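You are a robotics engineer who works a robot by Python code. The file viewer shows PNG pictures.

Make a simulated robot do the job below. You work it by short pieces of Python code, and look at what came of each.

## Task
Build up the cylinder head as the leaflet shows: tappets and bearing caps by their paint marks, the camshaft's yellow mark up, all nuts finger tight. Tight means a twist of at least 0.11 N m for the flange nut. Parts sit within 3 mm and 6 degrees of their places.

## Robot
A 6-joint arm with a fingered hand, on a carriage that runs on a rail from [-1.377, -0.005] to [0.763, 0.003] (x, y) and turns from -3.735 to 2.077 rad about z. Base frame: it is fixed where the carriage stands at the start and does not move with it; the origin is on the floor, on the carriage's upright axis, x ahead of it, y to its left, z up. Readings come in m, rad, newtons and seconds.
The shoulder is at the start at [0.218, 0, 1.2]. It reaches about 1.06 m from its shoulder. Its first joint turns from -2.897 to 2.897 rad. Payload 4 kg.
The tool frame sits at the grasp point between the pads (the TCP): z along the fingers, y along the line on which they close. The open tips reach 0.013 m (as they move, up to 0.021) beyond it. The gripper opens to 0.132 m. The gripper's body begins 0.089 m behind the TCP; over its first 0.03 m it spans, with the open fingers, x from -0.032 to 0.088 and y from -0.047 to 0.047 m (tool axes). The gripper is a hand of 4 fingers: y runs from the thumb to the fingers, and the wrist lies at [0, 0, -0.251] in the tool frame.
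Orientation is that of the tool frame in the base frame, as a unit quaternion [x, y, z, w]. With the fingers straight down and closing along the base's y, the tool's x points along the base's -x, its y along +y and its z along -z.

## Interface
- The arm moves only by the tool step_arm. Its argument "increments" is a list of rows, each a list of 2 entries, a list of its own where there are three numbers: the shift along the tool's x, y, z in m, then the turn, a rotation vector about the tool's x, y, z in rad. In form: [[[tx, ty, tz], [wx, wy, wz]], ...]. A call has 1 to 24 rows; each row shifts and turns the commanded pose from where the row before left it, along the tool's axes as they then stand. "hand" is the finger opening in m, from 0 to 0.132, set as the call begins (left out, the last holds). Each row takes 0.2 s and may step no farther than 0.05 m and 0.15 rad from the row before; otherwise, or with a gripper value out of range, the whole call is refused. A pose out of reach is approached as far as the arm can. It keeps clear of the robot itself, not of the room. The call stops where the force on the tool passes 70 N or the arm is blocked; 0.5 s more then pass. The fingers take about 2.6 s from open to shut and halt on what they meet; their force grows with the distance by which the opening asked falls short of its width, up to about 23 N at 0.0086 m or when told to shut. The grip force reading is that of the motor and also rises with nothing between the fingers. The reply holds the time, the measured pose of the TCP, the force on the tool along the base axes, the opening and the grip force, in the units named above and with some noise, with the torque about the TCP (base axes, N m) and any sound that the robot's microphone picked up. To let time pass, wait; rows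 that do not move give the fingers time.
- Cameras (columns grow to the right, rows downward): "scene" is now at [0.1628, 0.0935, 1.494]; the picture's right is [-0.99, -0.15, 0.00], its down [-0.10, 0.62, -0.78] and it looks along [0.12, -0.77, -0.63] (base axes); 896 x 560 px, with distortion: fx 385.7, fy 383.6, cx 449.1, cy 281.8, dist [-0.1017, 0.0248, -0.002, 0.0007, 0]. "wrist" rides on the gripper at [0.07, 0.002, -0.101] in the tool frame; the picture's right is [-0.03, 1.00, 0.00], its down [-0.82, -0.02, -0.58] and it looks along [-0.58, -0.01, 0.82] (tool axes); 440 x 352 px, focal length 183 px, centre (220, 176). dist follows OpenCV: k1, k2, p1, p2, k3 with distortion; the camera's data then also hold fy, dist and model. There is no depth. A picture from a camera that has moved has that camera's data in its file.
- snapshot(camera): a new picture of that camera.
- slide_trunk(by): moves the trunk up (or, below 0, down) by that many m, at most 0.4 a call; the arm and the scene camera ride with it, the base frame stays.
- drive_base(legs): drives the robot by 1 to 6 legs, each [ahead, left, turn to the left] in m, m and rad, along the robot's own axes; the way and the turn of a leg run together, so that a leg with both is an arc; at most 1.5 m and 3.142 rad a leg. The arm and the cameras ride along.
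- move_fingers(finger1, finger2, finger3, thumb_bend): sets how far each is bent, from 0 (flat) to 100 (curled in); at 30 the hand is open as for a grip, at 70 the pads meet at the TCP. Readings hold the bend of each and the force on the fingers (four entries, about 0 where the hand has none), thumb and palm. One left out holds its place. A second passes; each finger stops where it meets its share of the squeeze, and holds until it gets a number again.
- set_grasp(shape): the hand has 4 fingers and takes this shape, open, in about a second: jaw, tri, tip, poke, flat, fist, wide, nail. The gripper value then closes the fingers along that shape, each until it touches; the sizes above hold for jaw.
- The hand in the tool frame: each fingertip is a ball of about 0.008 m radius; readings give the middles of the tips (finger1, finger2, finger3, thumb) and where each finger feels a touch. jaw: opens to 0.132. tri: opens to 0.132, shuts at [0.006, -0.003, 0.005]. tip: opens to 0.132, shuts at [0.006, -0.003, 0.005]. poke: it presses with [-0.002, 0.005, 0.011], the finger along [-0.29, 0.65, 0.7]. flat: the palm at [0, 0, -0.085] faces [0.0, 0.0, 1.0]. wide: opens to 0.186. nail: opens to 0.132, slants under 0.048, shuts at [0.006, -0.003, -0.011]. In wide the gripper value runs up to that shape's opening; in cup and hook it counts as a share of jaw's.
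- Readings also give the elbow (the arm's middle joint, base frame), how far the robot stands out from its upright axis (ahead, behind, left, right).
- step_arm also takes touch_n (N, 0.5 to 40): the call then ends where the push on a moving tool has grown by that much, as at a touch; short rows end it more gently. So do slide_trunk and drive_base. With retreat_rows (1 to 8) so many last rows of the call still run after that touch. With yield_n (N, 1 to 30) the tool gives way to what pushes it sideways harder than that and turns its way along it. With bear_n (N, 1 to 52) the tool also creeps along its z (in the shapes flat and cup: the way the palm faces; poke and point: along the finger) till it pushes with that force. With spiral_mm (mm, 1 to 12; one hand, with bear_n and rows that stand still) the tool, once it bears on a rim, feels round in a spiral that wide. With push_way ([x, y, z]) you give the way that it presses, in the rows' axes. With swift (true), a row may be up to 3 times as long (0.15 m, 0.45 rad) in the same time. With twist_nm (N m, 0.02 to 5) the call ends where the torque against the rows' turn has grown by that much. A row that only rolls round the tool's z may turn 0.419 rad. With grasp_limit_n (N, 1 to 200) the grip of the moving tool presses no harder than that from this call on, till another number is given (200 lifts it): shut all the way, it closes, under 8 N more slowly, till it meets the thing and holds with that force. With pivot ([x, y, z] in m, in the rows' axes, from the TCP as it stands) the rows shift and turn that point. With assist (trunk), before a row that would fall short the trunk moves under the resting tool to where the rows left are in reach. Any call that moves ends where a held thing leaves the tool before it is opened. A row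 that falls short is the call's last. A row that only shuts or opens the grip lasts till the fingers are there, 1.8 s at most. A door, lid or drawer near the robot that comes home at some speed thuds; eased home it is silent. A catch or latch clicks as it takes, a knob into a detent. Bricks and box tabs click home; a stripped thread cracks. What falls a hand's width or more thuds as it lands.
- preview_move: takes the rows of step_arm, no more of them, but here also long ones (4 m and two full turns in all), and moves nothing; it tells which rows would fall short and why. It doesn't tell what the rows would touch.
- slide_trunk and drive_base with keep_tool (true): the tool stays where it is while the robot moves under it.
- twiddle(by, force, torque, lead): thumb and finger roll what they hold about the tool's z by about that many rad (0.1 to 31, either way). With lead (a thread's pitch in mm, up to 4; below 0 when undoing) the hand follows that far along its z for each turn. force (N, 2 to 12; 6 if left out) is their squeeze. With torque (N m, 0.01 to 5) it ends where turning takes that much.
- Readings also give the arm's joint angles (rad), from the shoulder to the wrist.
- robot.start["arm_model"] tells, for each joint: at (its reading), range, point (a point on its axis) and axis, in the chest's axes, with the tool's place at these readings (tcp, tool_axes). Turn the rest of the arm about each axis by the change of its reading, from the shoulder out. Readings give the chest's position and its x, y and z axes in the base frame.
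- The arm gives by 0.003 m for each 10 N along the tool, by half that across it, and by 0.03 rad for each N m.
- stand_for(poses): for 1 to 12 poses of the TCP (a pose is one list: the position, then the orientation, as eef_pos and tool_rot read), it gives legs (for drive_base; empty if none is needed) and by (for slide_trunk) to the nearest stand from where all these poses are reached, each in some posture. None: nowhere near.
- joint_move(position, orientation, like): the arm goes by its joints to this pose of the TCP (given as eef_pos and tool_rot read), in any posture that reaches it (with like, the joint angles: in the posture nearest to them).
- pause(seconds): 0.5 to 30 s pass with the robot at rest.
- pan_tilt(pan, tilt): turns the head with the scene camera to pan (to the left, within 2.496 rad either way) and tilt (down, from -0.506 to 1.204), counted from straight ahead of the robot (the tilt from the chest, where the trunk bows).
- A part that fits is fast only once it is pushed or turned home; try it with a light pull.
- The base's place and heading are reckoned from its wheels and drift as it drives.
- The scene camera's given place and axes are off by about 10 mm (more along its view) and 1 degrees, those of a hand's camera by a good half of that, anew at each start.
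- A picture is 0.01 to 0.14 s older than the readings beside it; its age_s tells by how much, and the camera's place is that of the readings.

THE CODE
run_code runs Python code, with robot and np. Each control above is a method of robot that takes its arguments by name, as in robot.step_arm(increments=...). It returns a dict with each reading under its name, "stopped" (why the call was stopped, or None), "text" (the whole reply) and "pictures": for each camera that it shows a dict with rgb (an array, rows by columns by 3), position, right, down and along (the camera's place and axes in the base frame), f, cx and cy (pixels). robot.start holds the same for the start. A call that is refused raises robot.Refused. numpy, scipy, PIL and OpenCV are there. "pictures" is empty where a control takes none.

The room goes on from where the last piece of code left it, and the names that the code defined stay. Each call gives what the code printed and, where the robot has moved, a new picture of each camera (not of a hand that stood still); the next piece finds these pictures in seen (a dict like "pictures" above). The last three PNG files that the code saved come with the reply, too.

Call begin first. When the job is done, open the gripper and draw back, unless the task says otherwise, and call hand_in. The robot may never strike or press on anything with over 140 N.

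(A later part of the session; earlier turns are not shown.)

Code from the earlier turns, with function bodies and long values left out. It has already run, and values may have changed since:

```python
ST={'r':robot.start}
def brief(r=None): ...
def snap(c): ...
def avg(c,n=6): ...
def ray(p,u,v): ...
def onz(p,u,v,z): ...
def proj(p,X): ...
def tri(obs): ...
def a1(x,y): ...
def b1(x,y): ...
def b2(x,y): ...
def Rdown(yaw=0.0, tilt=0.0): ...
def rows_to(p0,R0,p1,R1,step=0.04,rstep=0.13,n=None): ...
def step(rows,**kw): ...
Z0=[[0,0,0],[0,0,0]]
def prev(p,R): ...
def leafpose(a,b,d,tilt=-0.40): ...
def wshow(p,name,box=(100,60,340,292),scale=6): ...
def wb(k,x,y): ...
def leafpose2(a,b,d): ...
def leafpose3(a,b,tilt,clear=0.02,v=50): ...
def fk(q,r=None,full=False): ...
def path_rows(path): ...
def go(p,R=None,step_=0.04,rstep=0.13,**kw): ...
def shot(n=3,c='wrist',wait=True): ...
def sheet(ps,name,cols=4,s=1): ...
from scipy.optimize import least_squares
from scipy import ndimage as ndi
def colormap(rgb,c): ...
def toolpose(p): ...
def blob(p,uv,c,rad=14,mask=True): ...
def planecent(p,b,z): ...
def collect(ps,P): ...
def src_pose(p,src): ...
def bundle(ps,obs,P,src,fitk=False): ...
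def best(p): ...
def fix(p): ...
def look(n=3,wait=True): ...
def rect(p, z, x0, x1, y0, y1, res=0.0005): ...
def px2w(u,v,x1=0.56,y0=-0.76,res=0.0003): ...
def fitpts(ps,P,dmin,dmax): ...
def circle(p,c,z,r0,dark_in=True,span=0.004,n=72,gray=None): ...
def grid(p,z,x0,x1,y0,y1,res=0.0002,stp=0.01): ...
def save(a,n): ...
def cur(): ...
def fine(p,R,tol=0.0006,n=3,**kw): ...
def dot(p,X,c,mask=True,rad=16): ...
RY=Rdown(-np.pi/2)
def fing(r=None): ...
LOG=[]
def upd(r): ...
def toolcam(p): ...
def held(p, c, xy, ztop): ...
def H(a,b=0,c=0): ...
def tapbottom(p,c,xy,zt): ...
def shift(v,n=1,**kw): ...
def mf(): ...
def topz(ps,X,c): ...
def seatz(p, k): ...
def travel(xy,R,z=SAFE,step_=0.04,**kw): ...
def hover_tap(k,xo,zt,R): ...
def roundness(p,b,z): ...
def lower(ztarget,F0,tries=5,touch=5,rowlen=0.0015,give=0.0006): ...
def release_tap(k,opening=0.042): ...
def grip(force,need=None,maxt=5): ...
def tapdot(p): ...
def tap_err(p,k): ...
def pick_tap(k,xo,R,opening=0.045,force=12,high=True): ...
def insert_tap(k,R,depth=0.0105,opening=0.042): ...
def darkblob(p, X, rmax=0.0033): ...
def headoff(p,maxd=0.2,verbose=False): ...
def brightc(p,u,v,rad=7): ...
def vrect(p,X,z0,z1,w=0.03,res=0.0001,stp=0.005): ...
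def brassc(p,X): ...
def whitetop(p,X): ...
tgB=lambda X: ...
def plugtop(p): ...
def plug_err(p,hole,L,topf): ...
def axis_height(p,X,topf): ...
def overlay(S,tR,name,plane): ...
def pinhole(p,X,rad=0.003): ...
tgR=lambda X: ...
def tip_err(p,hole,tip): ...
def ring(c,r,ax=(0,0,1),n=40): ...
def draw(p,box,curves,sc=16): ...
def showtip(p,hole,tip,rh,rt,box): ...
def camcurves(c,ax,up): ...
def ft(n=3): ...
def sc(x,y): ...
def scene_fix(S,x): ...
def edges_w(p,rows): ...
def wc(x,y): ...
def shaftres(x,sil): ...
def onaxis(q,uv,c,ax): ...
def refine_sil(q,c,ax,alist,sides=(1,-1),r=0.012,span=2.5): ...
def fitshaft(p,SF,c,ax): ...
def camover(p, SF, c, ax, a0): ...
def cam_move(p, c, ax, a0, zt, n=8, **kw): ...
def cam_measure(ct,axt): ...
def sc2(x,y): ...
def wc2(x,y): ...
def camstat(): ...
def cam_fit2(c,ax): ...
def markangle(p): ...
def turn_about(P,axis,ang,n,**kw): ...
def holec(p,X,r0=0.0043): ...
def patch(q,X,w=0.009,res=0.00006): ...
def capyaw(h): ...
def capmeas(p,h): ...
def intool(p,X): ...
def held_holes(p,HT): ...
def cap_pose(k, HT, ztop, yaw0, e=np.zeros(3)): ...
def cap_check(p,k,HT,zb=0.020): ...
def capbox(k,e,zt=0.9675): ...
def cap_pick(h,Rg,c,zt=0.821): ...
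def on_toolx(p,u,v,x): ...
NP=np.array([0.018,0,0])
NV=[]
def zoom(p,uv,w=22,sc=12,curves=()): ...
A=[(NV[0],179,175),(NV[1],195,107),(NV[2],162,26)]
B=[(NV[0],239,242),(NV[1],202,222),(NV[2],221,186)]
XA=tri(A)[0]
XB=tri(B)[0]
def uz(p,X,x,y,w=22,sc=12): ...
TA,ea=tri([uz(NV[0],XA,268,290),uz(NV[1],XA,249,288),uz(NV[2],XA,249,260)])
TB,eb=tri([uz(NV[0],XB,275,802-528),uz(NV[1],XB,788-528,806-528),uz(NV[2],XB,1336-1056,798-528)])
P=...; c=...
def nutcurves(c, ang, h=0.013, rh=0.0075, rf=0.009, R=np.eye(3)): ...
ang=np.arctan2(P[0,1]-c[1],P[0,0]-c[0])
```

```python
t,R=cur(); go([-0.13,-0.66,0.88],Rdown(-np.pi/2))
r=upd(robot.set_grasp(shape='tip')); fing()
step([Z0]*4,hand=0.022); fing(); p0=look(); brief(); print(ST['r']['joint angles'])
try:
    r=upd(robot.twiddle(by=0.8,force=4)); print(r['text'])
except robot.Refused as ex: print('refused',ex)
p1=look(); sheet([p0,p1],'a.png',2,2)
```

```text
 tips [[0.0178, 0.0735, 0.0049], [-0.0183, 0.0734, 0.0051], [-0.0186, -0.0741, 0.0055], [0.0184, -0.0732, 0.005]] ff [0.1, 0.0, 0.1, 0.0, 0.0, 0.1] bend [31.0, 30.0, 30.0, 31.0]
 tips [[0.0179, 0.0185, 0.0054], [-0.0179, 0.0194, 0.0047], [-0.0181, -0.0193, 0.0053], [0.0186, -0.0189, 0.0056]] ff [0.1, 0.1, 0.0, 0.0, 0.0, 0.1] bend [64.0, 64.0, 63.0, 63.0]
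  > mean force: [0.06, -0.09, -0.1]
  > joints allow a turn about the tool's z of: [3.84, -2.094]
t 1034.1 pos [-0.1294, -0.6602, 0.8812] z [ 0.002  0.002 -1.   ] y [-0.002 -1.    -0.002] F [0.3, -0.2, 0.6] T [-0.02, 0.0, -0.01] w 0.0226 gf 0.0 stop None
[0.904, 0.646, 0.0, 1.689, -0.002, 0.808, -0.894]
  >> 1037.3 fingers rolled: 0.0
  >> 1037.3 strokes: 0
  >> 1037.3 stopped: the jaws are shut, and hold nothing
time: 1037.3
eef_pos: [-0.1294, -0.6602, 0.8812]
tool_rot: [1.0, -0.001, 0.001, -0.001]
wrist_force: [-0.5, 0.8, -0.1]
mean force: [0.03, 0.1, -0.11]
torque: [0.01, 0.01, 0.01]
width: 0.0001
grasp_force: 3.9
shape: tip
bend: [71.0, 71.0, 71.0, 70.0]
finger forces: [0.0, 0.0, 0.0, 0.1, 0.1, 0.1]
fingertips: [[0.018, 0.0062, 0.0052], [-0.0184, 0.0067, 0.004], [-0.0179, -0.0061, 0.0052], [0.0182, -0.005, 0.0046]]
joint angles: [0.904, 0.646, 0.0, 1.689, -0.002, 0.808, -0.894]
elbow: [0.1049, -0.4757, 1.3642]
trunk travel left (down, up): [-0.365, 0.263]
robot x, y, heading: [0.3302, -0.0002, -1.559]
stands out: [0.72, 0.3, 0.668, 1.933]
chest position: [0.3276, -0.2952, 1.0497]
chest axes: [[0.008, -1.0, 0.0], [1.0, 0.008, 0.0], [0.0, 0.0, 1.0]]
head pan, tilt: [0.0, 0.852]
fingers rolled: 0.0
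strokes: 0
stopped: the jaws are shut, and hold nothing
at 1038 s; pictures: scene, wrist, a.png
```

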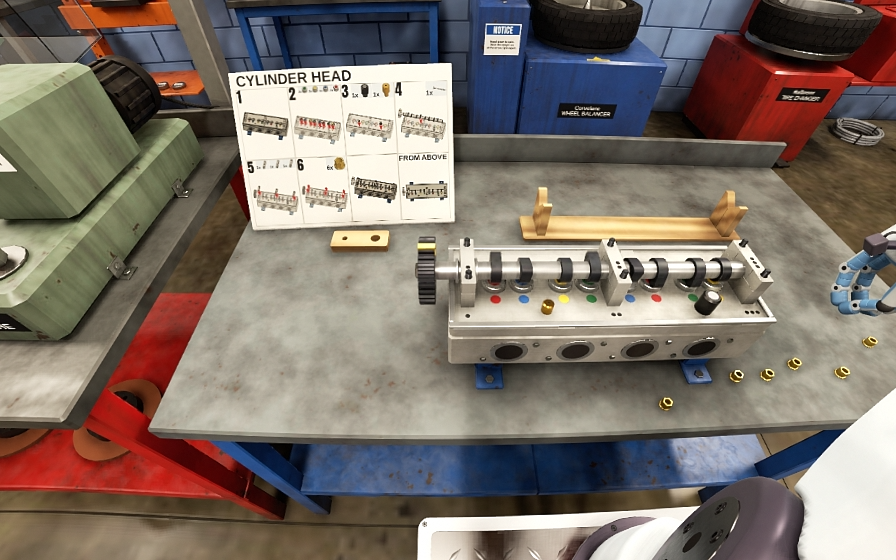

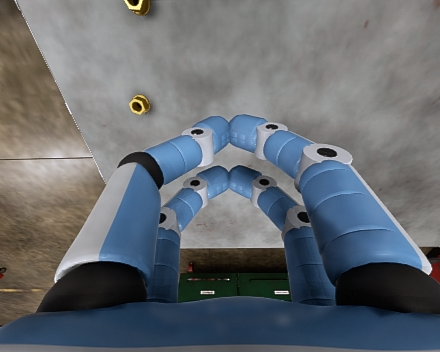

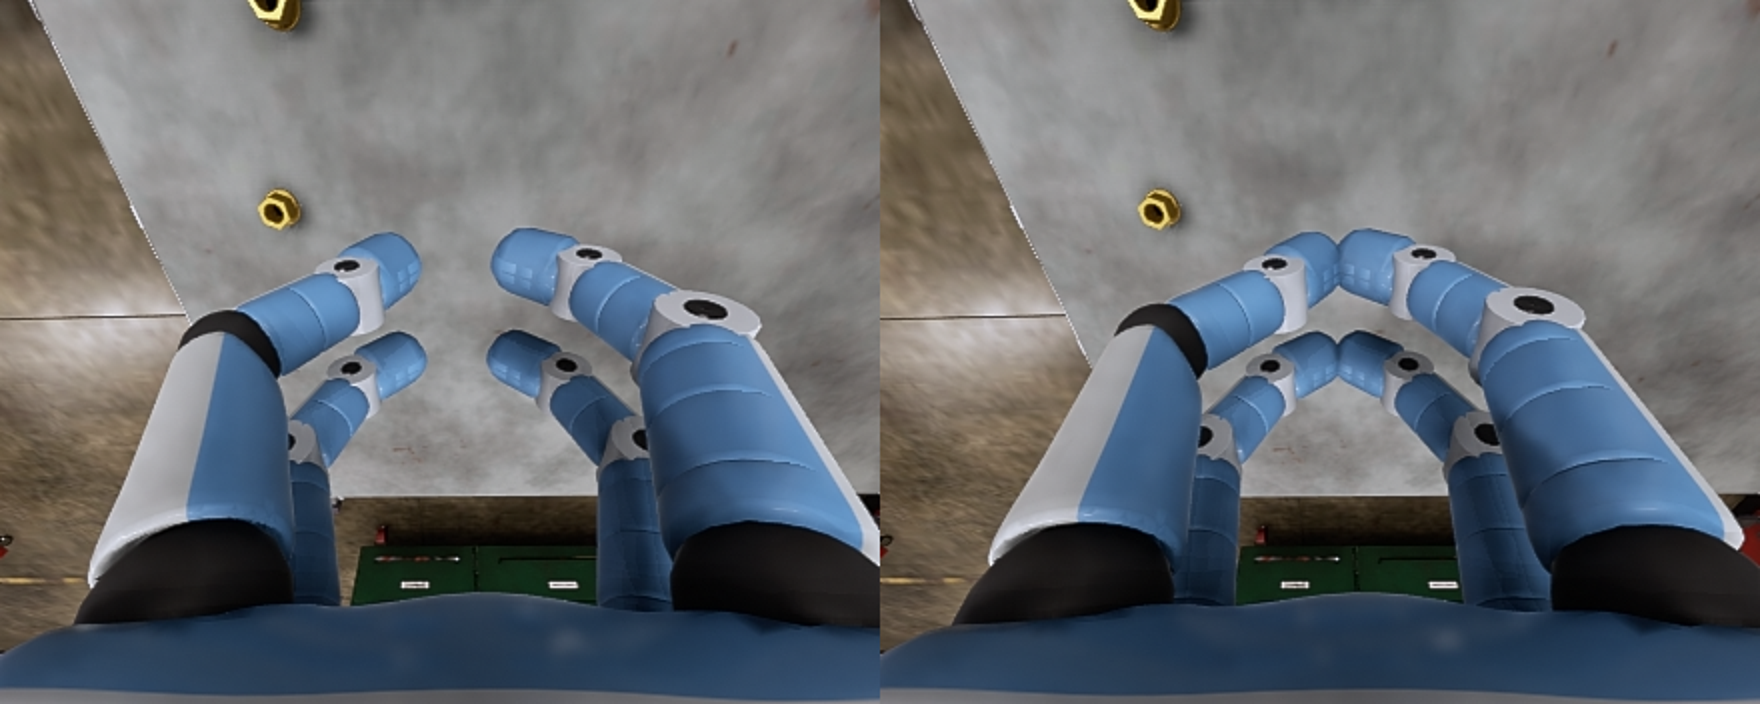

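```python
def samp(p,P,g=None):
    if g is None: g=p['rgb'].astype(np.float32)[...,:2].mean(2)
    Q=P-p['position']; d=Q@p['along']; u=p['f']*(Q@p['right'])/d+p['cx']; v=p['f']*(Q@p['down'])/d+p['cy']
    return ndi.map_coordinates(g,[v.ravel(),u.ravel()],order=1,mode='nearest').reshape(u.shape)
def nutfit(p,X,search=0.004):
    # X: approx top centre. returns centre of the top face, corner angle (mod 60 deg), scores
    rgb=p['rgb'].astype(np.float32); g=np.clip(rgb[...,:2].mean(2),0,200)
    th=np.linspace(0,2*np.pi,48,endpoint=False); U=np.stack([np.cos(th),np.sin(th),0*th],1)
    c=np.array(X,float)
    for w,s in ((search,0.0004),(0.0006,0.0001)):
        dx=np.arange(-w,w+1e-9,s); D=np.stack(np.meshgrid(dx,dx,[0.]),-1).reshape(-1,1,3)
        sc=(samp(p,c+D+U*0.0049,g)+samp(p,c+D+U*0.0056,g)-samp(p,c+D+U*0.0035,g)-samp(p,c+D+U*0.0028,g)).mean(1)/2
        c=c+D[np.argmax(sc),0]
    s0=sc.max()
    # refine the hole's edge
    rr=np.arange(0.003,0.0056,0.0001); S=samp(p,c+U[:,None]*rr[None,:,None],rgb[...,:2].mean(2))
    lo=S[:,:4].mean(1); hi=S[:,-4:].mean(1); ok=hi-lo>40
    re=np.array([np.interp((l+h)/2,np.maximum.accumulate(s),rr) for s,l,h in zip(S,lo,hi)])
    pts=(c+U*re[:,None])[ok][:,:2]; rad=0
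    if ok.sum()>24:
        s=least_squares(lambda x:(np.linalg.norm(pts-x[:2],axis=1)-x[2])*1000,[c[0],c[1],0.0042],loss='cauchy',f_scale=0.2,x_scale=0.001); c[:2]=s.x[:2]; rad=s.x[2]
    angs=np.radians(np.arange(0,60,1.)); sc=[]
    ts=np.linspace(-0.003,0.003,7)
    for a in angs:
        n=a+np.pi/6+np.arange(6)*np.pi/3; N=np.stack([np.cos(n),np.sin(n),0*n],1); T=np.stack([-np.sin(n),np.cos(n),0*n],1)
        b=c+T[:,None]*ts[None,:,None]
        sc.append(np.mean(samp(p,b+N[:,None]*0.0058,g)-samp(p,b+N[:,None]*0.0070,g)))
    sc=np.array(sc); z=np.sum(sc*np.exp(6j*angs)); a=(np.angle(z)/6)%(np.pi/3)
    return c,a,(round(float(s0)),round(float(abs(z)/30),1),round(rad*2000,1))
ZN=0.8113
for q in NV:
    for X in (TA,TB):
        c,a,s=nutfit(q,np.array([X[0],X[1],ZN])); print(c,np.degrees(a).round(1),s)
def nutyaw(a,near):
    # yaw (Rdown) with the closing line square to a pair of flats; tool y points along angle yaw
    y=a+np.pi/6; return y+np.round((near-y)/(np.pi/3))*np.pi/3
upd(robot.set_grasp(shape='jaw')); step([Z0]*2,hand=0.026)
c,a,s=nutfit(NV[1],np.array([TA[0],TA[1],ZN])); yw=nutyaw(a,-1.2); Rg=Rdown(yw); print(yw)
P=c-Rg@NP; P[2]=0.85; go(P,Rg); P[2]=0.826; go(P,Rg,step_=0.01); print(fine(P,Rg))
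p=look(); c2,a2,s=nutfit(p,c); print(c2,np.degrees(a2),s,intool(p,c2))
save(zoom(p,proj(p,c2),60,8,nutcurves(c2,a2,0.0113,0.0074,0.0083)),'a.png')
```

```text
[-0.1106 -0.5773  0.8113] 7.3 (134, 13.0, np.float64(8.8))
[-0.2026 -0.6324  0.8113] 32.5 (111, 3.3, np.float64(8.2))
[-0.111  -0.5769  0.8113] 8.4 (158, 12.1, np.float64(8.8))
[-0.2029 -0.6321  0.8113] 32.8 (138, 7.8, np.float64(8.3))
[-0.11   -0.5771  0.8113] 5.9 (175, 21.6, np.float64(8.9))
[-0.2019 -0.6325  0.8113] 29.0 (139, 10.6, np.float64(8.4))
-1.4236525370169129
(array([ 0.9433,  0.9378, -0.161 ]), array([-2.7395, -3.554 , -5.3498]))
[-0.1104 -0.5774  0.8113] 5.752559456119368 (161, 15.0, np.float64(8.8)) [0.0172 0.0014 0.0146]
at 1046 s; pictures: scene, wrist, a.png
```

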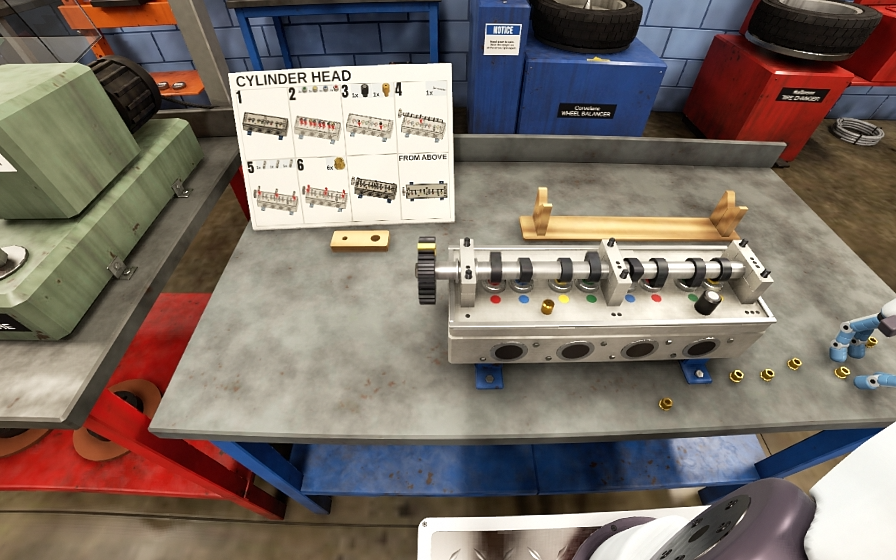

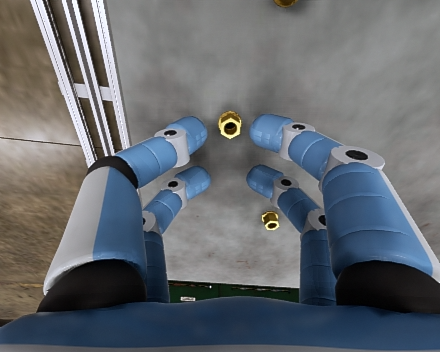

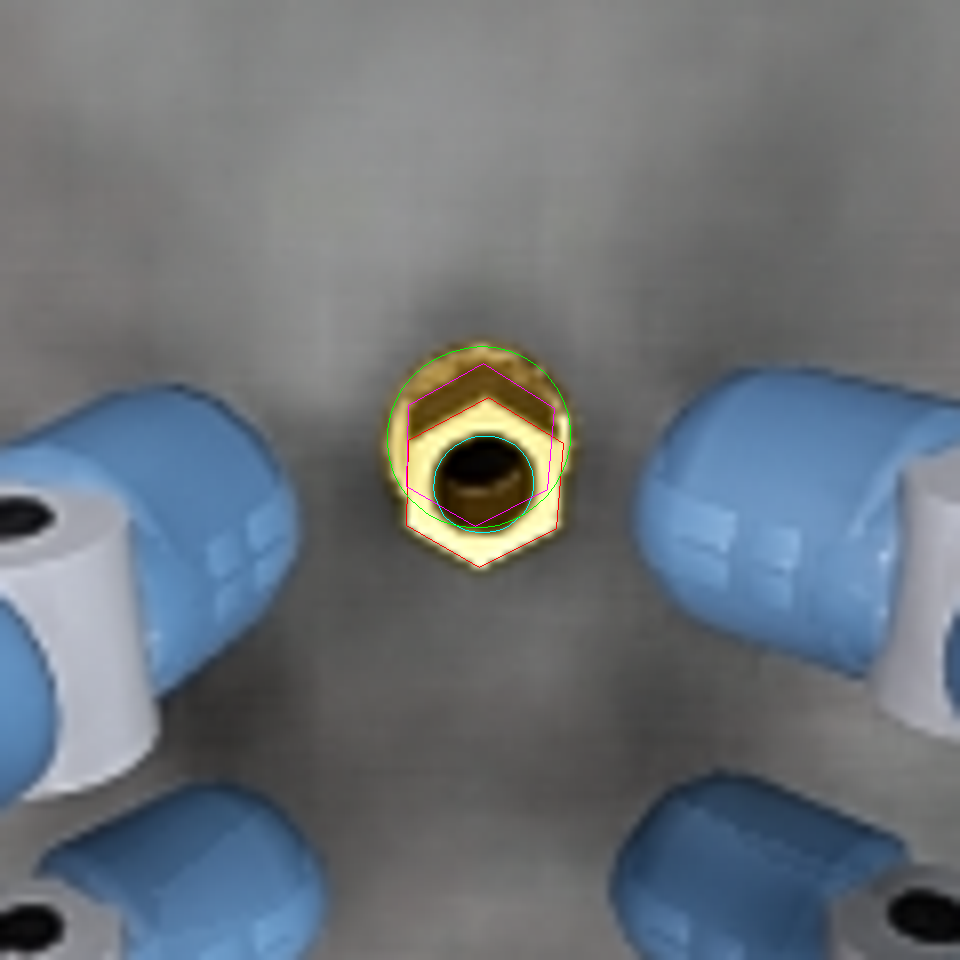

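```python
c=c2; Rg=Rdown(nutyaw(a2,yw)); P=c-Rg@NP; P[2]=0.817; go(P,Rg,step_=0.004); print(fine(P,Rg))
F0=mf(); lower(0.809,F0,tries=1,touch=1.8,rowlen=0.0005); fing(); zt=cur()[0][2]
P[2]=zt+0.0018; print(fine(P,Rg)); print(mf()-F0); fing()
p0=look(); c0,a0,s=nutfit(p0,c,0.002); print(c0,np.degrees(a0),s,intool(p0,c0))
grip(8); fing(); print(mf()-F0)
p1=look(); c1,a1,s=nutfit(p1,c,0.003); NT=intool(p1,c1); print(c1,np.degrees(a1),s,NT)
shift([0,0,0.016],3); p2=look(); c3,a3,s=nutfit(p2,p2['t']+p2['R']@NT,0.002); print(intool(p2,c3),np.degrees(a3),s); fing()
save(np.hstack([zoom(q,proj(q,cc),36,8,nutcurves(cc,aa,0.0113,0.0074,0.0083)) for q,cc,aa in ((p0,c0,a0),(p1,c1,a1),(p2,c3,a3))]),'a.png')
```

```text
(array([-0.7643,  0.4531,  0.5083]), array([1.0175, 1.0361, 0.2011]))
  low [-0.1288 -0.5793  0.8143] F [-0.53 -0.38  0.23] T [-0.02, 0.0, 0.01] stop
 tips [[0.0181, 0.0209, 0.0047], [-0.0177, 0.0207, 0.0057], [-0.0175, -0.0203, 0.0057], [0.0181, -0.0207, 0.0063]] ff [0.1, 0.0, 0.0, 0.1, 0.0, 0.1] bend [62.0, 62.0, 62.0, 62.0]
  > mean force: [-0.15, -0.1, 0.25]
(array([-0.142 ,  0.2959, -0.0131]), array([1.0121, 1.0328, 0.2554]))
[-0.53 -0.02  0.04]
 tips [[0.0181, 0.0209, 0.0047], [-0.0177, 0.0207, 0.0057], [-0.0175, -0.0203, 0.0057], [0.0181, -0.0207, 0.0063]] ff [0.0, 0.0, 0.0, 0.0, 0.1, 0.1] bend [62.0, 62.0, 62.0, 62.0]
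  > mean force: [-0.15, 0.26, 0.06]
[-0.1108 -0.5775  0.8113] 7.187432754238809 (164, 14.4, np.float64(8.8)) [0.0175 0.0002 0.0049]
 tips [[0.0179, 0.0131, 0.0056], [-0.0181, 0.0064, 0.0054], [-0.0181, -0.0065, 0.0042], [0.0173, -0.0134, 0.0052]] ff [4.1, 0.0, 0.1, 0.1, 4.0, 0.0] bend [67.0, 71.0, 71.0, 67.0]
  > mean force: [-0.19, -0.1, 0.24]
  > touch: [[0.0165, 0.0068, 0.0051], -, -, [0.0174, -0.0067, 0.0055]]
[-0.15 -0.19 -0.07]
[-0.114  -0.5774  0.8113] 21.51726539215827 (148, 18.4, np.float64(8.9)) [ 0.0145 -0.0006  0.0053]
[ 0.0146 -0.0006  0.0053] 21.675040184481972 (130, 18.8, np.float64(8.9))
 tips [[0.0179, 0.0131, 0.0056], [-0.0181, 0.0064, 0.0054], [-0.0181, -0.0065, 0.0042], [0.0173, -0.0134, 0.0052]] ff [4.1, 0.1, 0.0, 0.0, 4.0, 0.1] bend [67.0, 71.0, 71.0, 67.0]
  > mean force: [0.01, -0.04, -0.07]
  > touch: [[0.0172, 0.0071, 0.0053], -, -, [0.0172, -0.0074, 0.0048]]
at 1058 s; pictures: scene, wrist, a.png
```

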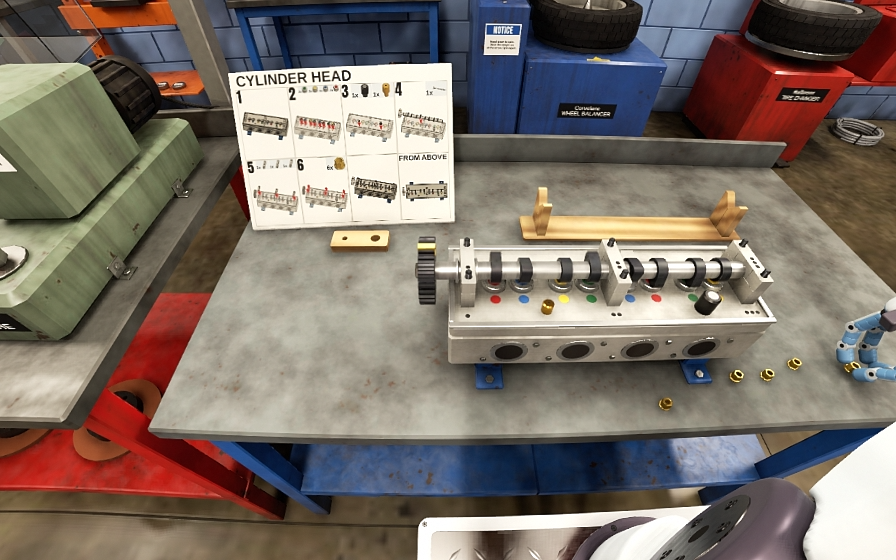

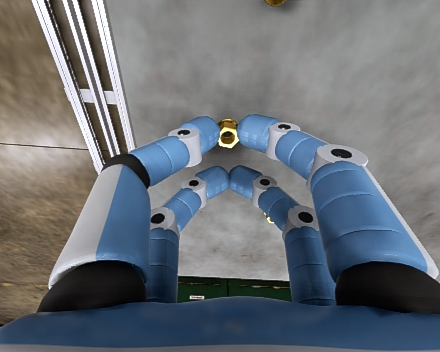

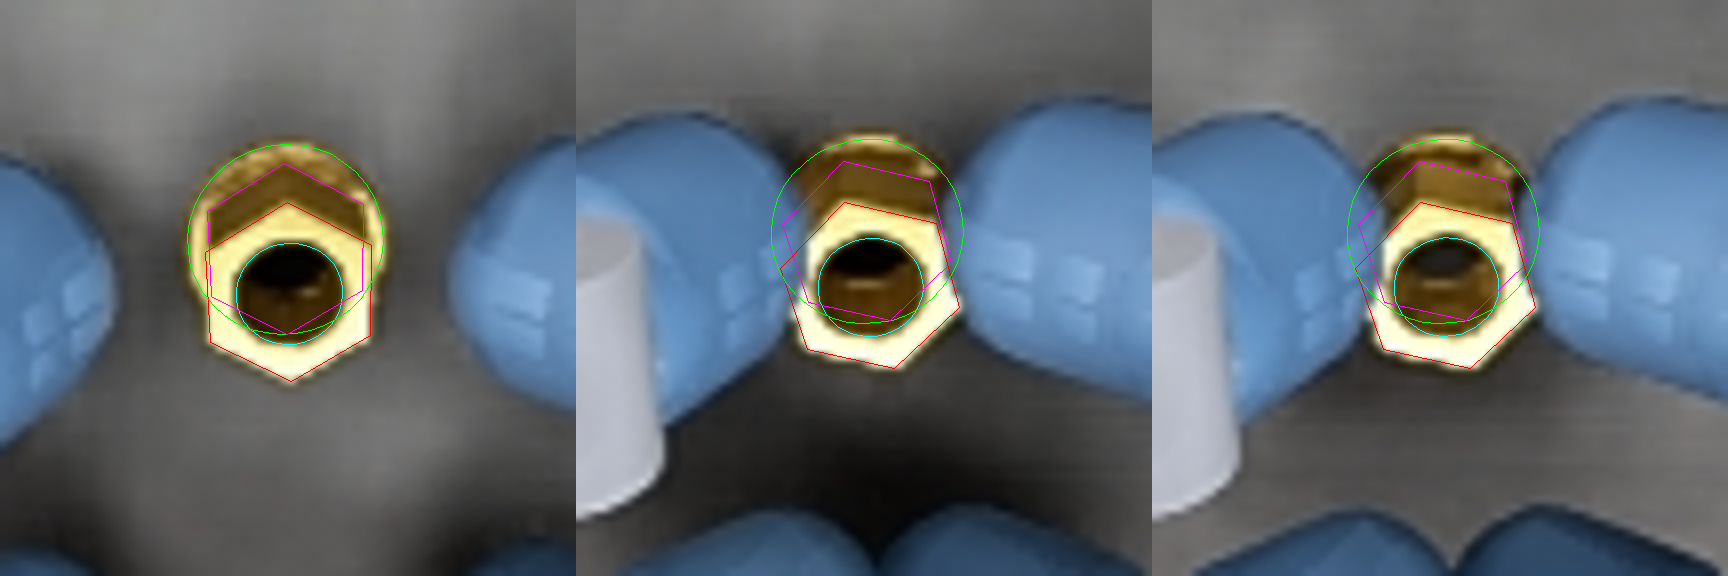

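```python
t,R=cur(); go([t[0],t[1],0.8165],R,step_=0.004); print(cur()[0],mf()-F0)
step([Z0]*3,hand=0.026)
p0=look(); c0,a0,s=nutfit(p0,c1,0.004); print(c0,np.degrees(a0),s,intool(p0,c0))
yw=nutyaw(a0,-1.3); Rg=Rdown(yw); P=c0-Rg@NP; P[2]=0.816; go(P,Rg,step_=0.004); print(fine(P,Rg))
F0=mf()
for i in range(7):
    shift([0,0,-0.0008]); f=mf()-F0; print(cur()[0][2].round(4),f,ST['r']['finger forces'])
    if f[2]>1.2: break
fing()
```

```text
[-0.128  -0.5786  0.8161] [-0.7  -0.3  -0.21]
[-0.113  -0.5773  0.8113] 25.68372219777561 (157, 17.1, np.float64(8.7)) [0.0147 0.     0.0047]
(array([ 0.5554, -0.5124,  0.3229]), array([4.2332, 1.687 , 2.3472]))
0.816 [-0.14 -0.1   0.07] [0.0, 0.0, 0.1, 0.1, 0.0, 0.0]
0.8142 [-0.08 -0.3   0.3 ] [0.9, 0.0, 0.0, 0.0, 0.0, 0.1]
0.8138 [-0.08 -0.27  2.36] [0.2, 1.4, 0.3, 0.1, 0.2, 0.0]
 tips [[0.0179, 0.0211, 0.0053], [-0.018, 0.0214, 0.0042], [-0.0178, -0.0211, 0.0055], [0.0177, -0.0204, 0.0041]] ff [0.2, 1.4, 0.3, 0.1, 0.2, 0.0] bend [62.0, 62.0, 62.0, 63.0]
  > mean force: [0.08, -0.15, 2.38]
  > touch: [-, [-0.0185, 0.0201, 0.0142], [-0.0173, -0.0205, 0.0152], -]
at 1070 s; pictures: scene, wrist
```

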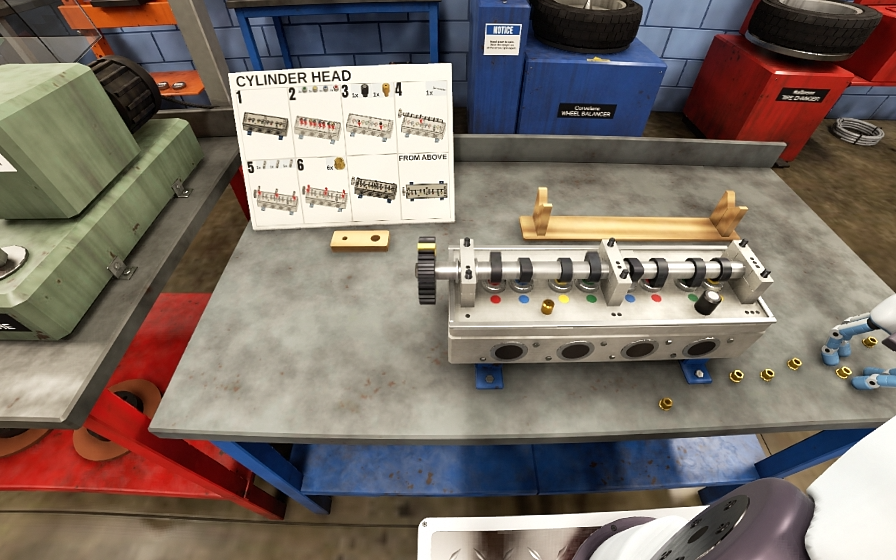

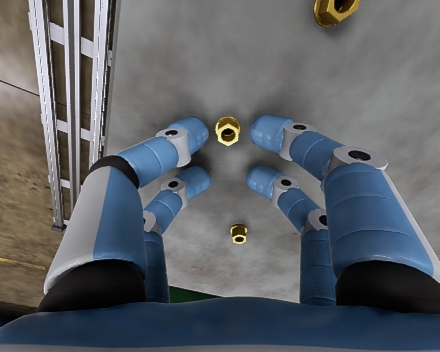

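```python
p0=look(); c0,a0,s=nutfit(p0,c0,0.002); print(c0,np.degrees(a0),s,intool(p0,c0))
grip(8); fing(); print(mf()-F0)
p1=look(); c1,a1,s=nutfit(p1,c0,0.003); NT=intool(p1,c1); print(c1,np.degrees(a1),s,NT)
shift([0,0,0.012],3); p2=look(); c3,a3,s=nutfit(p2,p2['t']+p2['R']@NT,0.002); print(intool(p2,c3),np.degrees(a3),s); fing()
save(np.hstack([zoom(q,proj(q,cc),36,8,nutcurves(cc,aa,0.0113,0.0074,0.0083)) for q,cc,aa in ((p0,c0,a0),(p1,c1,a1),(p2,c3,a3))]),'a.png')
```

```text
[-0.1128 -0.5775  0.8113] 26.213875447247283 (159, 18.7, np.float64(8.8)) [ 0.0175 -0.0006  0.0028]
 tips [[0.0182, 0.0136, 0.005], [-0.0179, 0.0058, 0.0048], [-0.0177, -0.006, 0.0053], [0.0178, -0.0122, 0.0049]] ff [3.0, 0.0, 0.1, 0.1, 2.8, 0.0] bend [67.0, 71.0, 71.0, 67.0]
  > mean force: [-0.12, 0.11, 0.68]
  > touch: [[0.0172, 0.009, 0.0057], -, -, [0.0173, -0.0061, 0.0055]]
[0.01 0.02 0.81]
[-0.1142 -0.5804  0.8113] 11.785040194102063 (154, 17.4, np.float64(8.8)) [0.0149 0.0017 0.0018]
[0.015  0.0017 0.0018] 12.39009291950231 (124, 17.9, np.float64(8.9))
 tips [[0.0182, 0.0136, 0.005], [-0.018, 0.0063, 0.0049], [-0.0177, -0.006, 0.0053], [0.0178, -0.0122, 0.0049]] ff [2.3, 0.1, 0.0, 0.0, 2.3, 0.1] bend [66.0, 71.0, 71.0, 67.0]
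  > mean force: [-0.17, 0.01, 0.12]
  > touch: [[0.0165, 0.0088, 0.0049], -, -, [0.016, -0.005, 0.0052]]
at 1075 s; pictures: scene, wrist, a.png
```

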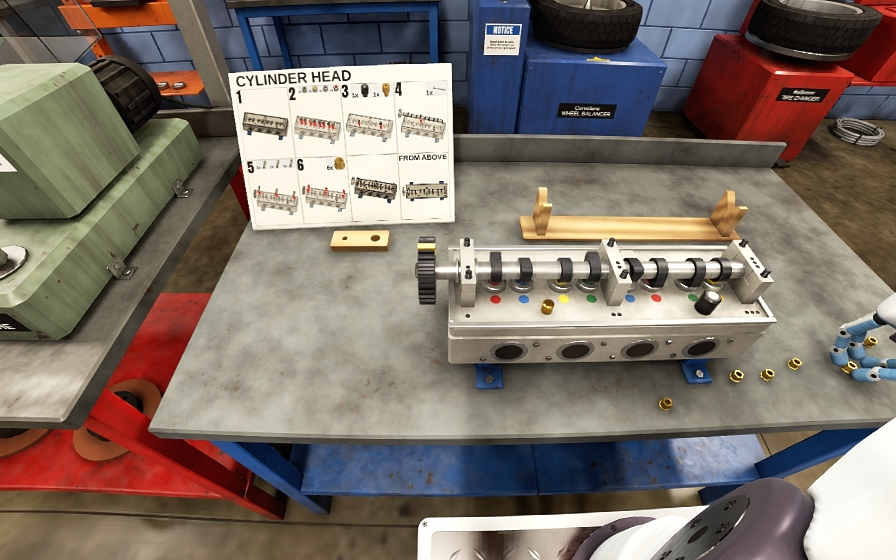

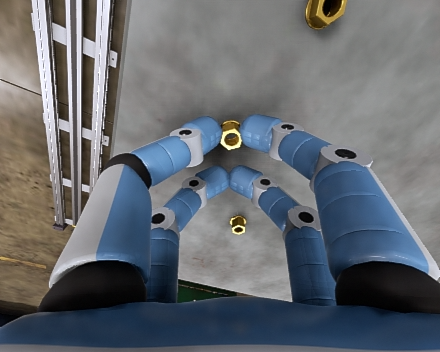

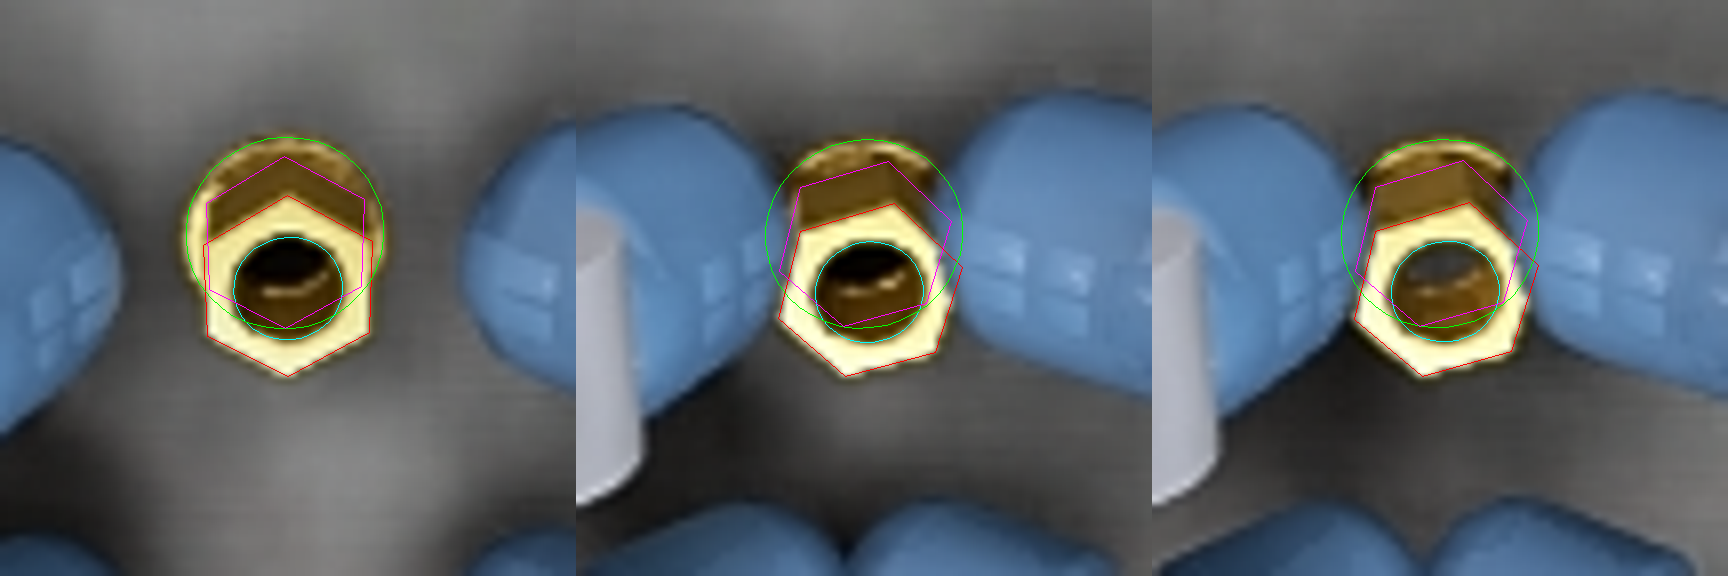

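```python
last=None
for r in LOG:
    if 'finger forces' not in r: continue
    ff=r['finger forces']; T=np.array(r['fingertips'])
    if max(ff[0],ff[1])>1.5 and abs(ff[0]-ff[1])>1.5 and min(T[0,1],T[1,1])<0.009:
        key=(round(ff[0]/2),round(ff[1]/2),round(T[0,1]*300))
        if key!=last: print(r['time'],r['shape'],ff,'gf',r['grasp_force'],'w',r['width'],(T[:,1]*1000).round(1))
        last=key
t,R=cur(); go([t[0],t[1],0.8158],R,step_=0.004)
for lim in (12,16,23):
    step([Z0],hand=0.0,grasp_limit_n=lim); mf(); mf(); r=ST['r']; print(lim,r['grasp_force'],r['width']); fing()
    p2=look(); c3,a3,s=nutfit(p2,p2['t']+p2['R']@NT,0.002); print(intool(p2,c3),np.degrees(a3),s)
save(zoom(p2,proj(p2,c3),50,8,nutcurves(c3,a3,0.0113,0.0074,0.0083)),'a.png')
```

```text
180.9 jaw [12.4, 9.8, 10.7, 0.0, 10.3, 0.0] gf 12.1 w 0.0094 [11.5  7.9 -8.  -9.6]
222.7 jaw [0.0, 10.3, 10.3, 0.0, 0.0, 0.1] gf 12.0 w 0.0097 [  3.5  21.2 -20.7  -5.7]
266.3 jaw [10.6, 0.0, 0.1, 0.0, 10.6, 0.0] gf 11.7 w 0.0171 [ 21.5   2.4  -7.5 -20.4]
279.7 jaw [13.3, 0.0, 0.0, 0.0, 14.1, 0.0] gf 11.9 w 0.0171 [ 19.9   2.4  -7.5 -20.4]
299.8 jaw [0.0, 10.3, 10.2, 0.0, 0.0, 0.0] gf 12.1 w 0.0059 [  5.2  20.5 -21.   -5.8]
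320.7 jaw [0.0, 10.6, 10.6, 0.0, 0.0, 0.1] gf 12.1 w 0.0057 [  8.6  20.7 -22.   -1.5]
358.4 jaw [0.1, 10.3, 10.2, 0.1, 0.1, 0.0] gf 11.7 w 0.01 [  3.4  21.5 -20.6  -6.6]
397.1 jaw [9.3, 0.0, 0.1, 0.1, 9.1, 0.0] gf 12.0 w 0.0191 [ 20.4   3.8  -5.  -22.3]
428.5 jaw [0.0, 9.1, 9.1, 0.0, 0.1, 0.1] gf 12.3 w 0.0048 [  5.9  20.9 -21.4  -3.7]
462.8 jaw [9.3, 0.0, 0.0, 0.1, 9.3, 0.0] gf 12.0 w 0.019 [ 21.5   6.3  -4.  -19.8]
523.3 jaw [4.7, 0.1, 0.1, 0.0, 4.8, 0.1] gf 6.7 w 0.0144 [ 16.2   6.3  -5.6 -19.5]
523.8 jaw [6.1, 0.1, 0.1, 0.0, 6.2, 0.0] gf 7.3 w 0.0144 [ 16.2   5.1  -5.6 -19.5]
524.5 jaw [17.4, 0.0, 0.0, 0.1, 17.4, 0.0] gf 20.5 w 0.0144 [ 15.1   5.1  -4.8 -17.8]
545.3 jaw [19.0, 0.0, 0.1, 0.1, 19.3, 0.0] gf 19.7 w 0.0144 [ 15.1   5.1  -4.8 -18.2]
546.1 jaw [18.8, 0.0, 0.0, 0.0, 19.3, 0.1] gf 19.7 w 0.0144 [ 15.1   5.1  -4.8 -18.2]
546.6 jaw [19.1, 0.1, 0.0, 0.0, 20.0, 0.0] gf 20.3 w 0.0144 [ 15.1   5.1  -4.8 -18.2]
553.4 jaw [21.1, 0.0, 0.0, 0.0, 21.9, 0.0] gf 20.3 w 0.0147 [ 15.1   5.1  -4.8 -18.2]
557.9 jaw [20.7, 0.0, 0.0, 0.1, 20.3, 0.0] gf 20.2 w 0.0147 [ 15.1   5.1  -4.8 -18.2]
562.4 jaw [18.4, 0.1, 0.0, 0.1, 18.0, 0.0] gf 20.7 w 0.014 [ 15.1   5.1  -4.8 -17.8]
592.9 jaw [0.0, 4.9, 4.9, 0.1, 0.1, 0.0] gf 6.3 w 0.0039 [  5.6  12.3 -14.2  -6.4]
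594.5 jaw [0.0, 11.7, 11.6, 0.0, 0.1, 0.0] gf 14.0 w 0.0043 [  5.6  12.1 -13.1  -5.2]
622.9 jaw [0.0, 17.6, 17.5, 0.1, 0.0, 0.0] gf 20.7 w 0.0034 [  5.3  11.5 -13.1  -5.2]
625.9 jaw [0.0, 19.0, 18.9, 0.1, 0.0, 0.0] gf 20.3 w 0.0035 [  5.3  11.1 -13.1  -5.2]
638.6 jaw [0.1, 18.7, 18.8, 0.1, 0.0, 0.0] gf 19.9 w 0.0038 [  5.3  11.1 -13.1  -5.2]
728.5 jaw [21.5, 0.0, 0.0, 0.1, 19.0, 0.0] gf 23.6 w 0.0106 [10.8  5.1 -3.9 -8.4]
731.9 jaw [20.8, 0.1, 0.0, 0.0, 18.0, 0.0] gf 23.1 w 0.0105 [10.5  5.1 -3.9 -8.4]
735.5 jaw [21.2, 0.0, 0.0, 0.0, 17.6, 0.0] gf 23.3 w 0.0104 [ 8.9  5.1 -3.9 -8.4]
736.0 jaw [21.0, 0.0, 0.0, 0.0, 17.9, 0.1] gf 23.2 w 0.0104 [ 8.9  5.1 -3.9 -8.4]
738.5 jaw [19.7, 0.0, 0.0, 0.1, 17.1, 0.0] gf 23.1 w 0.0103 [ 8.2  5.1 -3.9 -8.4]
747.6 jaw [14.5, 0.0, 0.1, 0.0, 10.4, 0.0] gf 12.1 w 0.0082 [ 7.7  4.3 -2.9 -9.3]
748.1 jaw [12.9, 3.8, 2.9, 0.0, 8.5, 0.0] gf 12.4 w 0.0086 [ 7.7  4.3 -2.9 -9.3]
749.6 jaw [10.0, 12.2, 6.1, 0.0, 3.8, 0.0] gf 0.1 w 0.0087 [ 8.4  4.4 -2.9 -9.6]
751.1 jaw [11.0, 8.7, 5.3, 0.1, 3.0, 0.0] gf 0.0 w 0.0128 [  8.4   5.5  -4.7 -10.5]
752.1 jaw [2.3, 12.7, 10.6, 0.1, 1.5, 0.0] gf 0.1 w 0.0174 [ 12.6   8.3  -7.5 -13.3]
752.7 jaw [5.9, 11.2, 9.9, 0.0, 2.0, 0.0] gf 0.0 w 0.0171 [ 12.6   8.3  -7.6 -13.3]
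753.9 jaw [6.5, 10.9, 7.8, 0.1, 1.1, 0.0] gf 0.1 w 0.021 [ 12.    8.3  -8.7 -14.7]
1055.5 jaw [4.1, 0.0, 0.1, 0.1, 4.0, 0.0] gf 4.2 w 0.0071 [ 13.1   6.4  -6.5 -13.4]
1073.1 jaw [2.3, 0.0, 0.0, 0.0, 2.3, 0.0] gf 3.7 w 0.0072 [ 13.6   6.3  -6.  -12.2]
12 5.5 0.0064
 tips [[0.0182, 0.0136, 0.005], [-0.0177, 0.0061, 0.0043], [-0.0181, -0.0061, 0.0041], [0.018, -0.0107, 0.0044]] ff [4.1, 0.0, 0.1, 0.1, 3.9, 0.0] bend [67.0, 71.0, 71.0, 67.0]
  > mean force: [-0.13, -0.01, -0.19]
  > touch: [[0.0175, 0.0075, 0.0055], -, -, [0.0167, -0.0055, 0.0054]]
[0.0146 0.0017 0.0018] 12.668279144054688 (137, 19.4, np.float64(8.8))
  >> 1079.6 stopped in row 1: the held thing left the tool; the commanded pose is now the measured one
16 16.7 0.0
 tips [[0.0182, 0.0057, 0.0049], [-0.0181, 0.0054, 0.005], [-0.0182, -0.0046, 0.0048], [0.0177, -0.0042, 0.0046]] ff [0.1, 0.0, 0.0, 0.0, 0.1, 0.1] bend [71.0, 71.0, 71.0, 70.0]
  > mean force: [-0.01, 0.15, 0.2]
[0.0115 0.0029 0.0018] 41.82340347979736 (35, 7.9, 0)
23 23.3 0.0
 tips [[0.0182, 0.0057, 0.0049], [-0.0181, 0.0054, 0.005], [-0.0182, -0.0046, 0.0048], [0.0185, -0.0039, 0.0036]] ff [0.0, 0.0, 0.1, 0.1, 0.1, 0.1] bend [71.0, 71.0, 71.0, 70.0]
  > mean force: [0.06, 0.27, 0.03]
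[0.0115 0.0029 0.0018] 42.2587429806074 (35, 8.1, 0)
at 1084 s; pictures: scene, wrist, a.png
```

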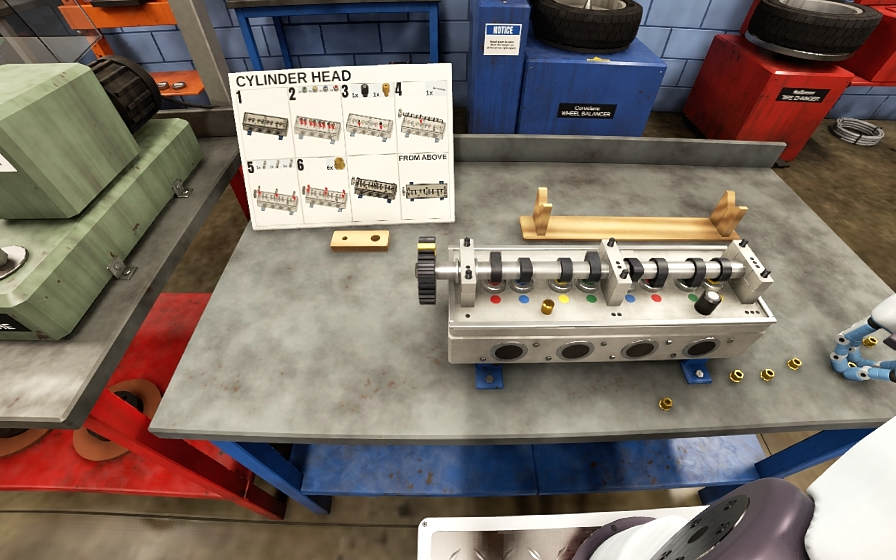

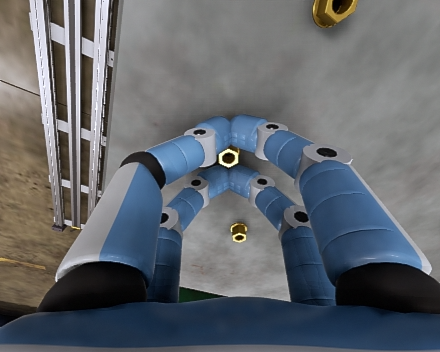

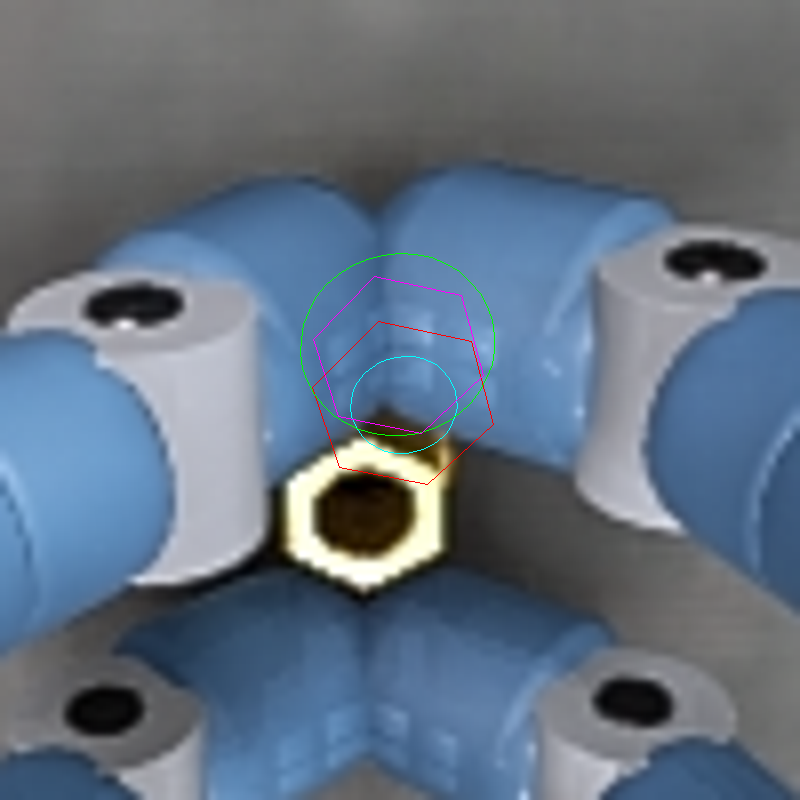

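```python
for r in LOG:
    if 1050<r['time']<1082 and 'finger forces' in r and (r['width']<0.02):
        print(r['time'],r['finger forces'][:5],'gf',r['grasp_force'],'w',r['width'],(np.array(r['fingertips'])[:,1]*1000).round(1))
step([Z0]*3,hand=0.026); shift([0,0,0.012],2)
t,R=cur(); X=t+R@np.array([0,0,0]); X[2]=ZN
p0=look(); c0,a0,s=nutfit(p0,X,0.008); print(c0,np.degrees(a0),s,intool(p0,c0))
save(zoom(p0,proj(p0,c0),50,8,nutcurves(c0,a0,0.0113,0.0074,0.0083)),'a.png')
```

```text
1055.0 [0.7, 0.1, 0.0, 0.0, 0.6] gf 7.0 w 0.0071 [ 14.9   7.3  -7.  -13.6]
1055.5 [4.1, 0.0, 0.1, 0.1, 4.0] gf 4.2 w 0.0071 [ 13.1   6.4  -6.5 -13.4]
1056.3 [4.0, 0.0, 0.0, 0.0, 4.0] gf 4.8 w 0.007 [ 13.1   6.4  -6.5 -13.4]
1056.8 [4.1, 0.0, 0.0, 0.0, 4.0] gf 4.3 w 0.007 [ 13.1   6.4  -6.5 -13.4]
1057.7 [4.1, 0.0, 0.1, 0.0, 4.0] gf 4.9 w 0.007 [ 13.1   6.4  -6.5 -13.4]
1058.2 [4.1, 0.1, 0.0, 0.0, 4.0] gf 4.8 w 0.007 [ 13.1   6.4  -6.5 -13.4]
1059.4 [4.1, 0.1, 0.0, 0.0, 4.0] gf 4.8 w 0.0082 [ 13.1   5.9  -5.9 -11.3]
1060.2 [4.2, 0.0, 0.0, 0.0, 4.2] gf 4.6 w 0.0082 [ 13.1   5.9  -5.9 -11.3]
1071.3 [2.6, 0.0, 0.0, 0.0, 3.0] gf 0.1 w 0.0068 [ 15.4  11.5 -11.5 -12.3]
1071.8 [1.3, 0.0, 0.1, 0.1, 1.2] gf 7.8 w 0.0082 [ 16.1   7.1  -7.  -13.7]
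1072.3 [3.0, 0.0, 0.1, 0.1, 2.8] gf 3.4 w 0.0074 [ 13.6   5.8  -6.  -12.2]
1073.1 [2.3, 0.0, 0.0, 0.0, 2.3] gf 3.7 w 0.0072 [ 13.6   6.3  -6.  -12.2]
1073.6 [2.2, 0.0, 0.0, 0.0, 2.3] gf 3.8 w 0.0072 [ 13.6   6.3  -6.  -12.2]
1074.5 [2.2, 0.1, 0.0, 0.0, 2.3] gf 3.0 w 0.0072 [ 13.6   6.3  -6.  -12.2]
1075.0 [2.3, 0.1, 0.0, 0.0, 2.3] gf 3.8 w 0.0072 [ 13.6   6.3  -6.  -12.2]
1075.9 [2.3, 0.1, 0.0, 0.0, 2.4] gf 4.0 w 0.0072 [ 13.6   6.3  -6.  -12.2]
1076.4 [4.0, 0.1, 0.0, 0.1, 4.0] gf 5.3 w 0.0063 [ 13.6   6.2  -6.  -10.7]
1077.2 [4.1, 0.0, 0.0, 0.0, 4.0] gf 5.0 w 0.0064 [ 13.6   6.1  -6.1 -10.7]
1078.0 [4.1, 0.0, 0.1, 0.1, 3.9] gf 5.5 w 0.0064 [ 13.6   6.1  -6.1 -10.7]
1078.5 [4.0, 0.0, 0.0, 0.0, 4.0] gf 5.1 w 0.0064 [ 13.6   6.1  -6.1 -10.7]
1079.6 [0.0, 0.0, 0.0, 0.0, 0.0] gf 0.1 w 0.0 [ 8.1  7.2 -6.8 -5.8]
1080.4 [0.0, 0.0, 0.0, 0.0, 0.0] gf 16.2 w 0.0 [ 5.7  5.4 -4.6 -4.2]
1081.2 [0.1, 0.0, 0.0, 0.0, 0.1] gf 16.7 w 0.0 [ 5.7  5.4 -4.6 -4.2]
1081.8 [0.0, 0.1, 0.1, 0.0, 0.0] gf 15.7 w 0.0 [ 5.7  5.4 -4.6 -4.2]
[-0.1283 -0.5849  0.8113] 29.96544016140704 (159, 15.5, np.float64(8.5)) [ 0.0001 -0.      0.0165]
at 1087 s; pictures: scene, wrist, a.png
```

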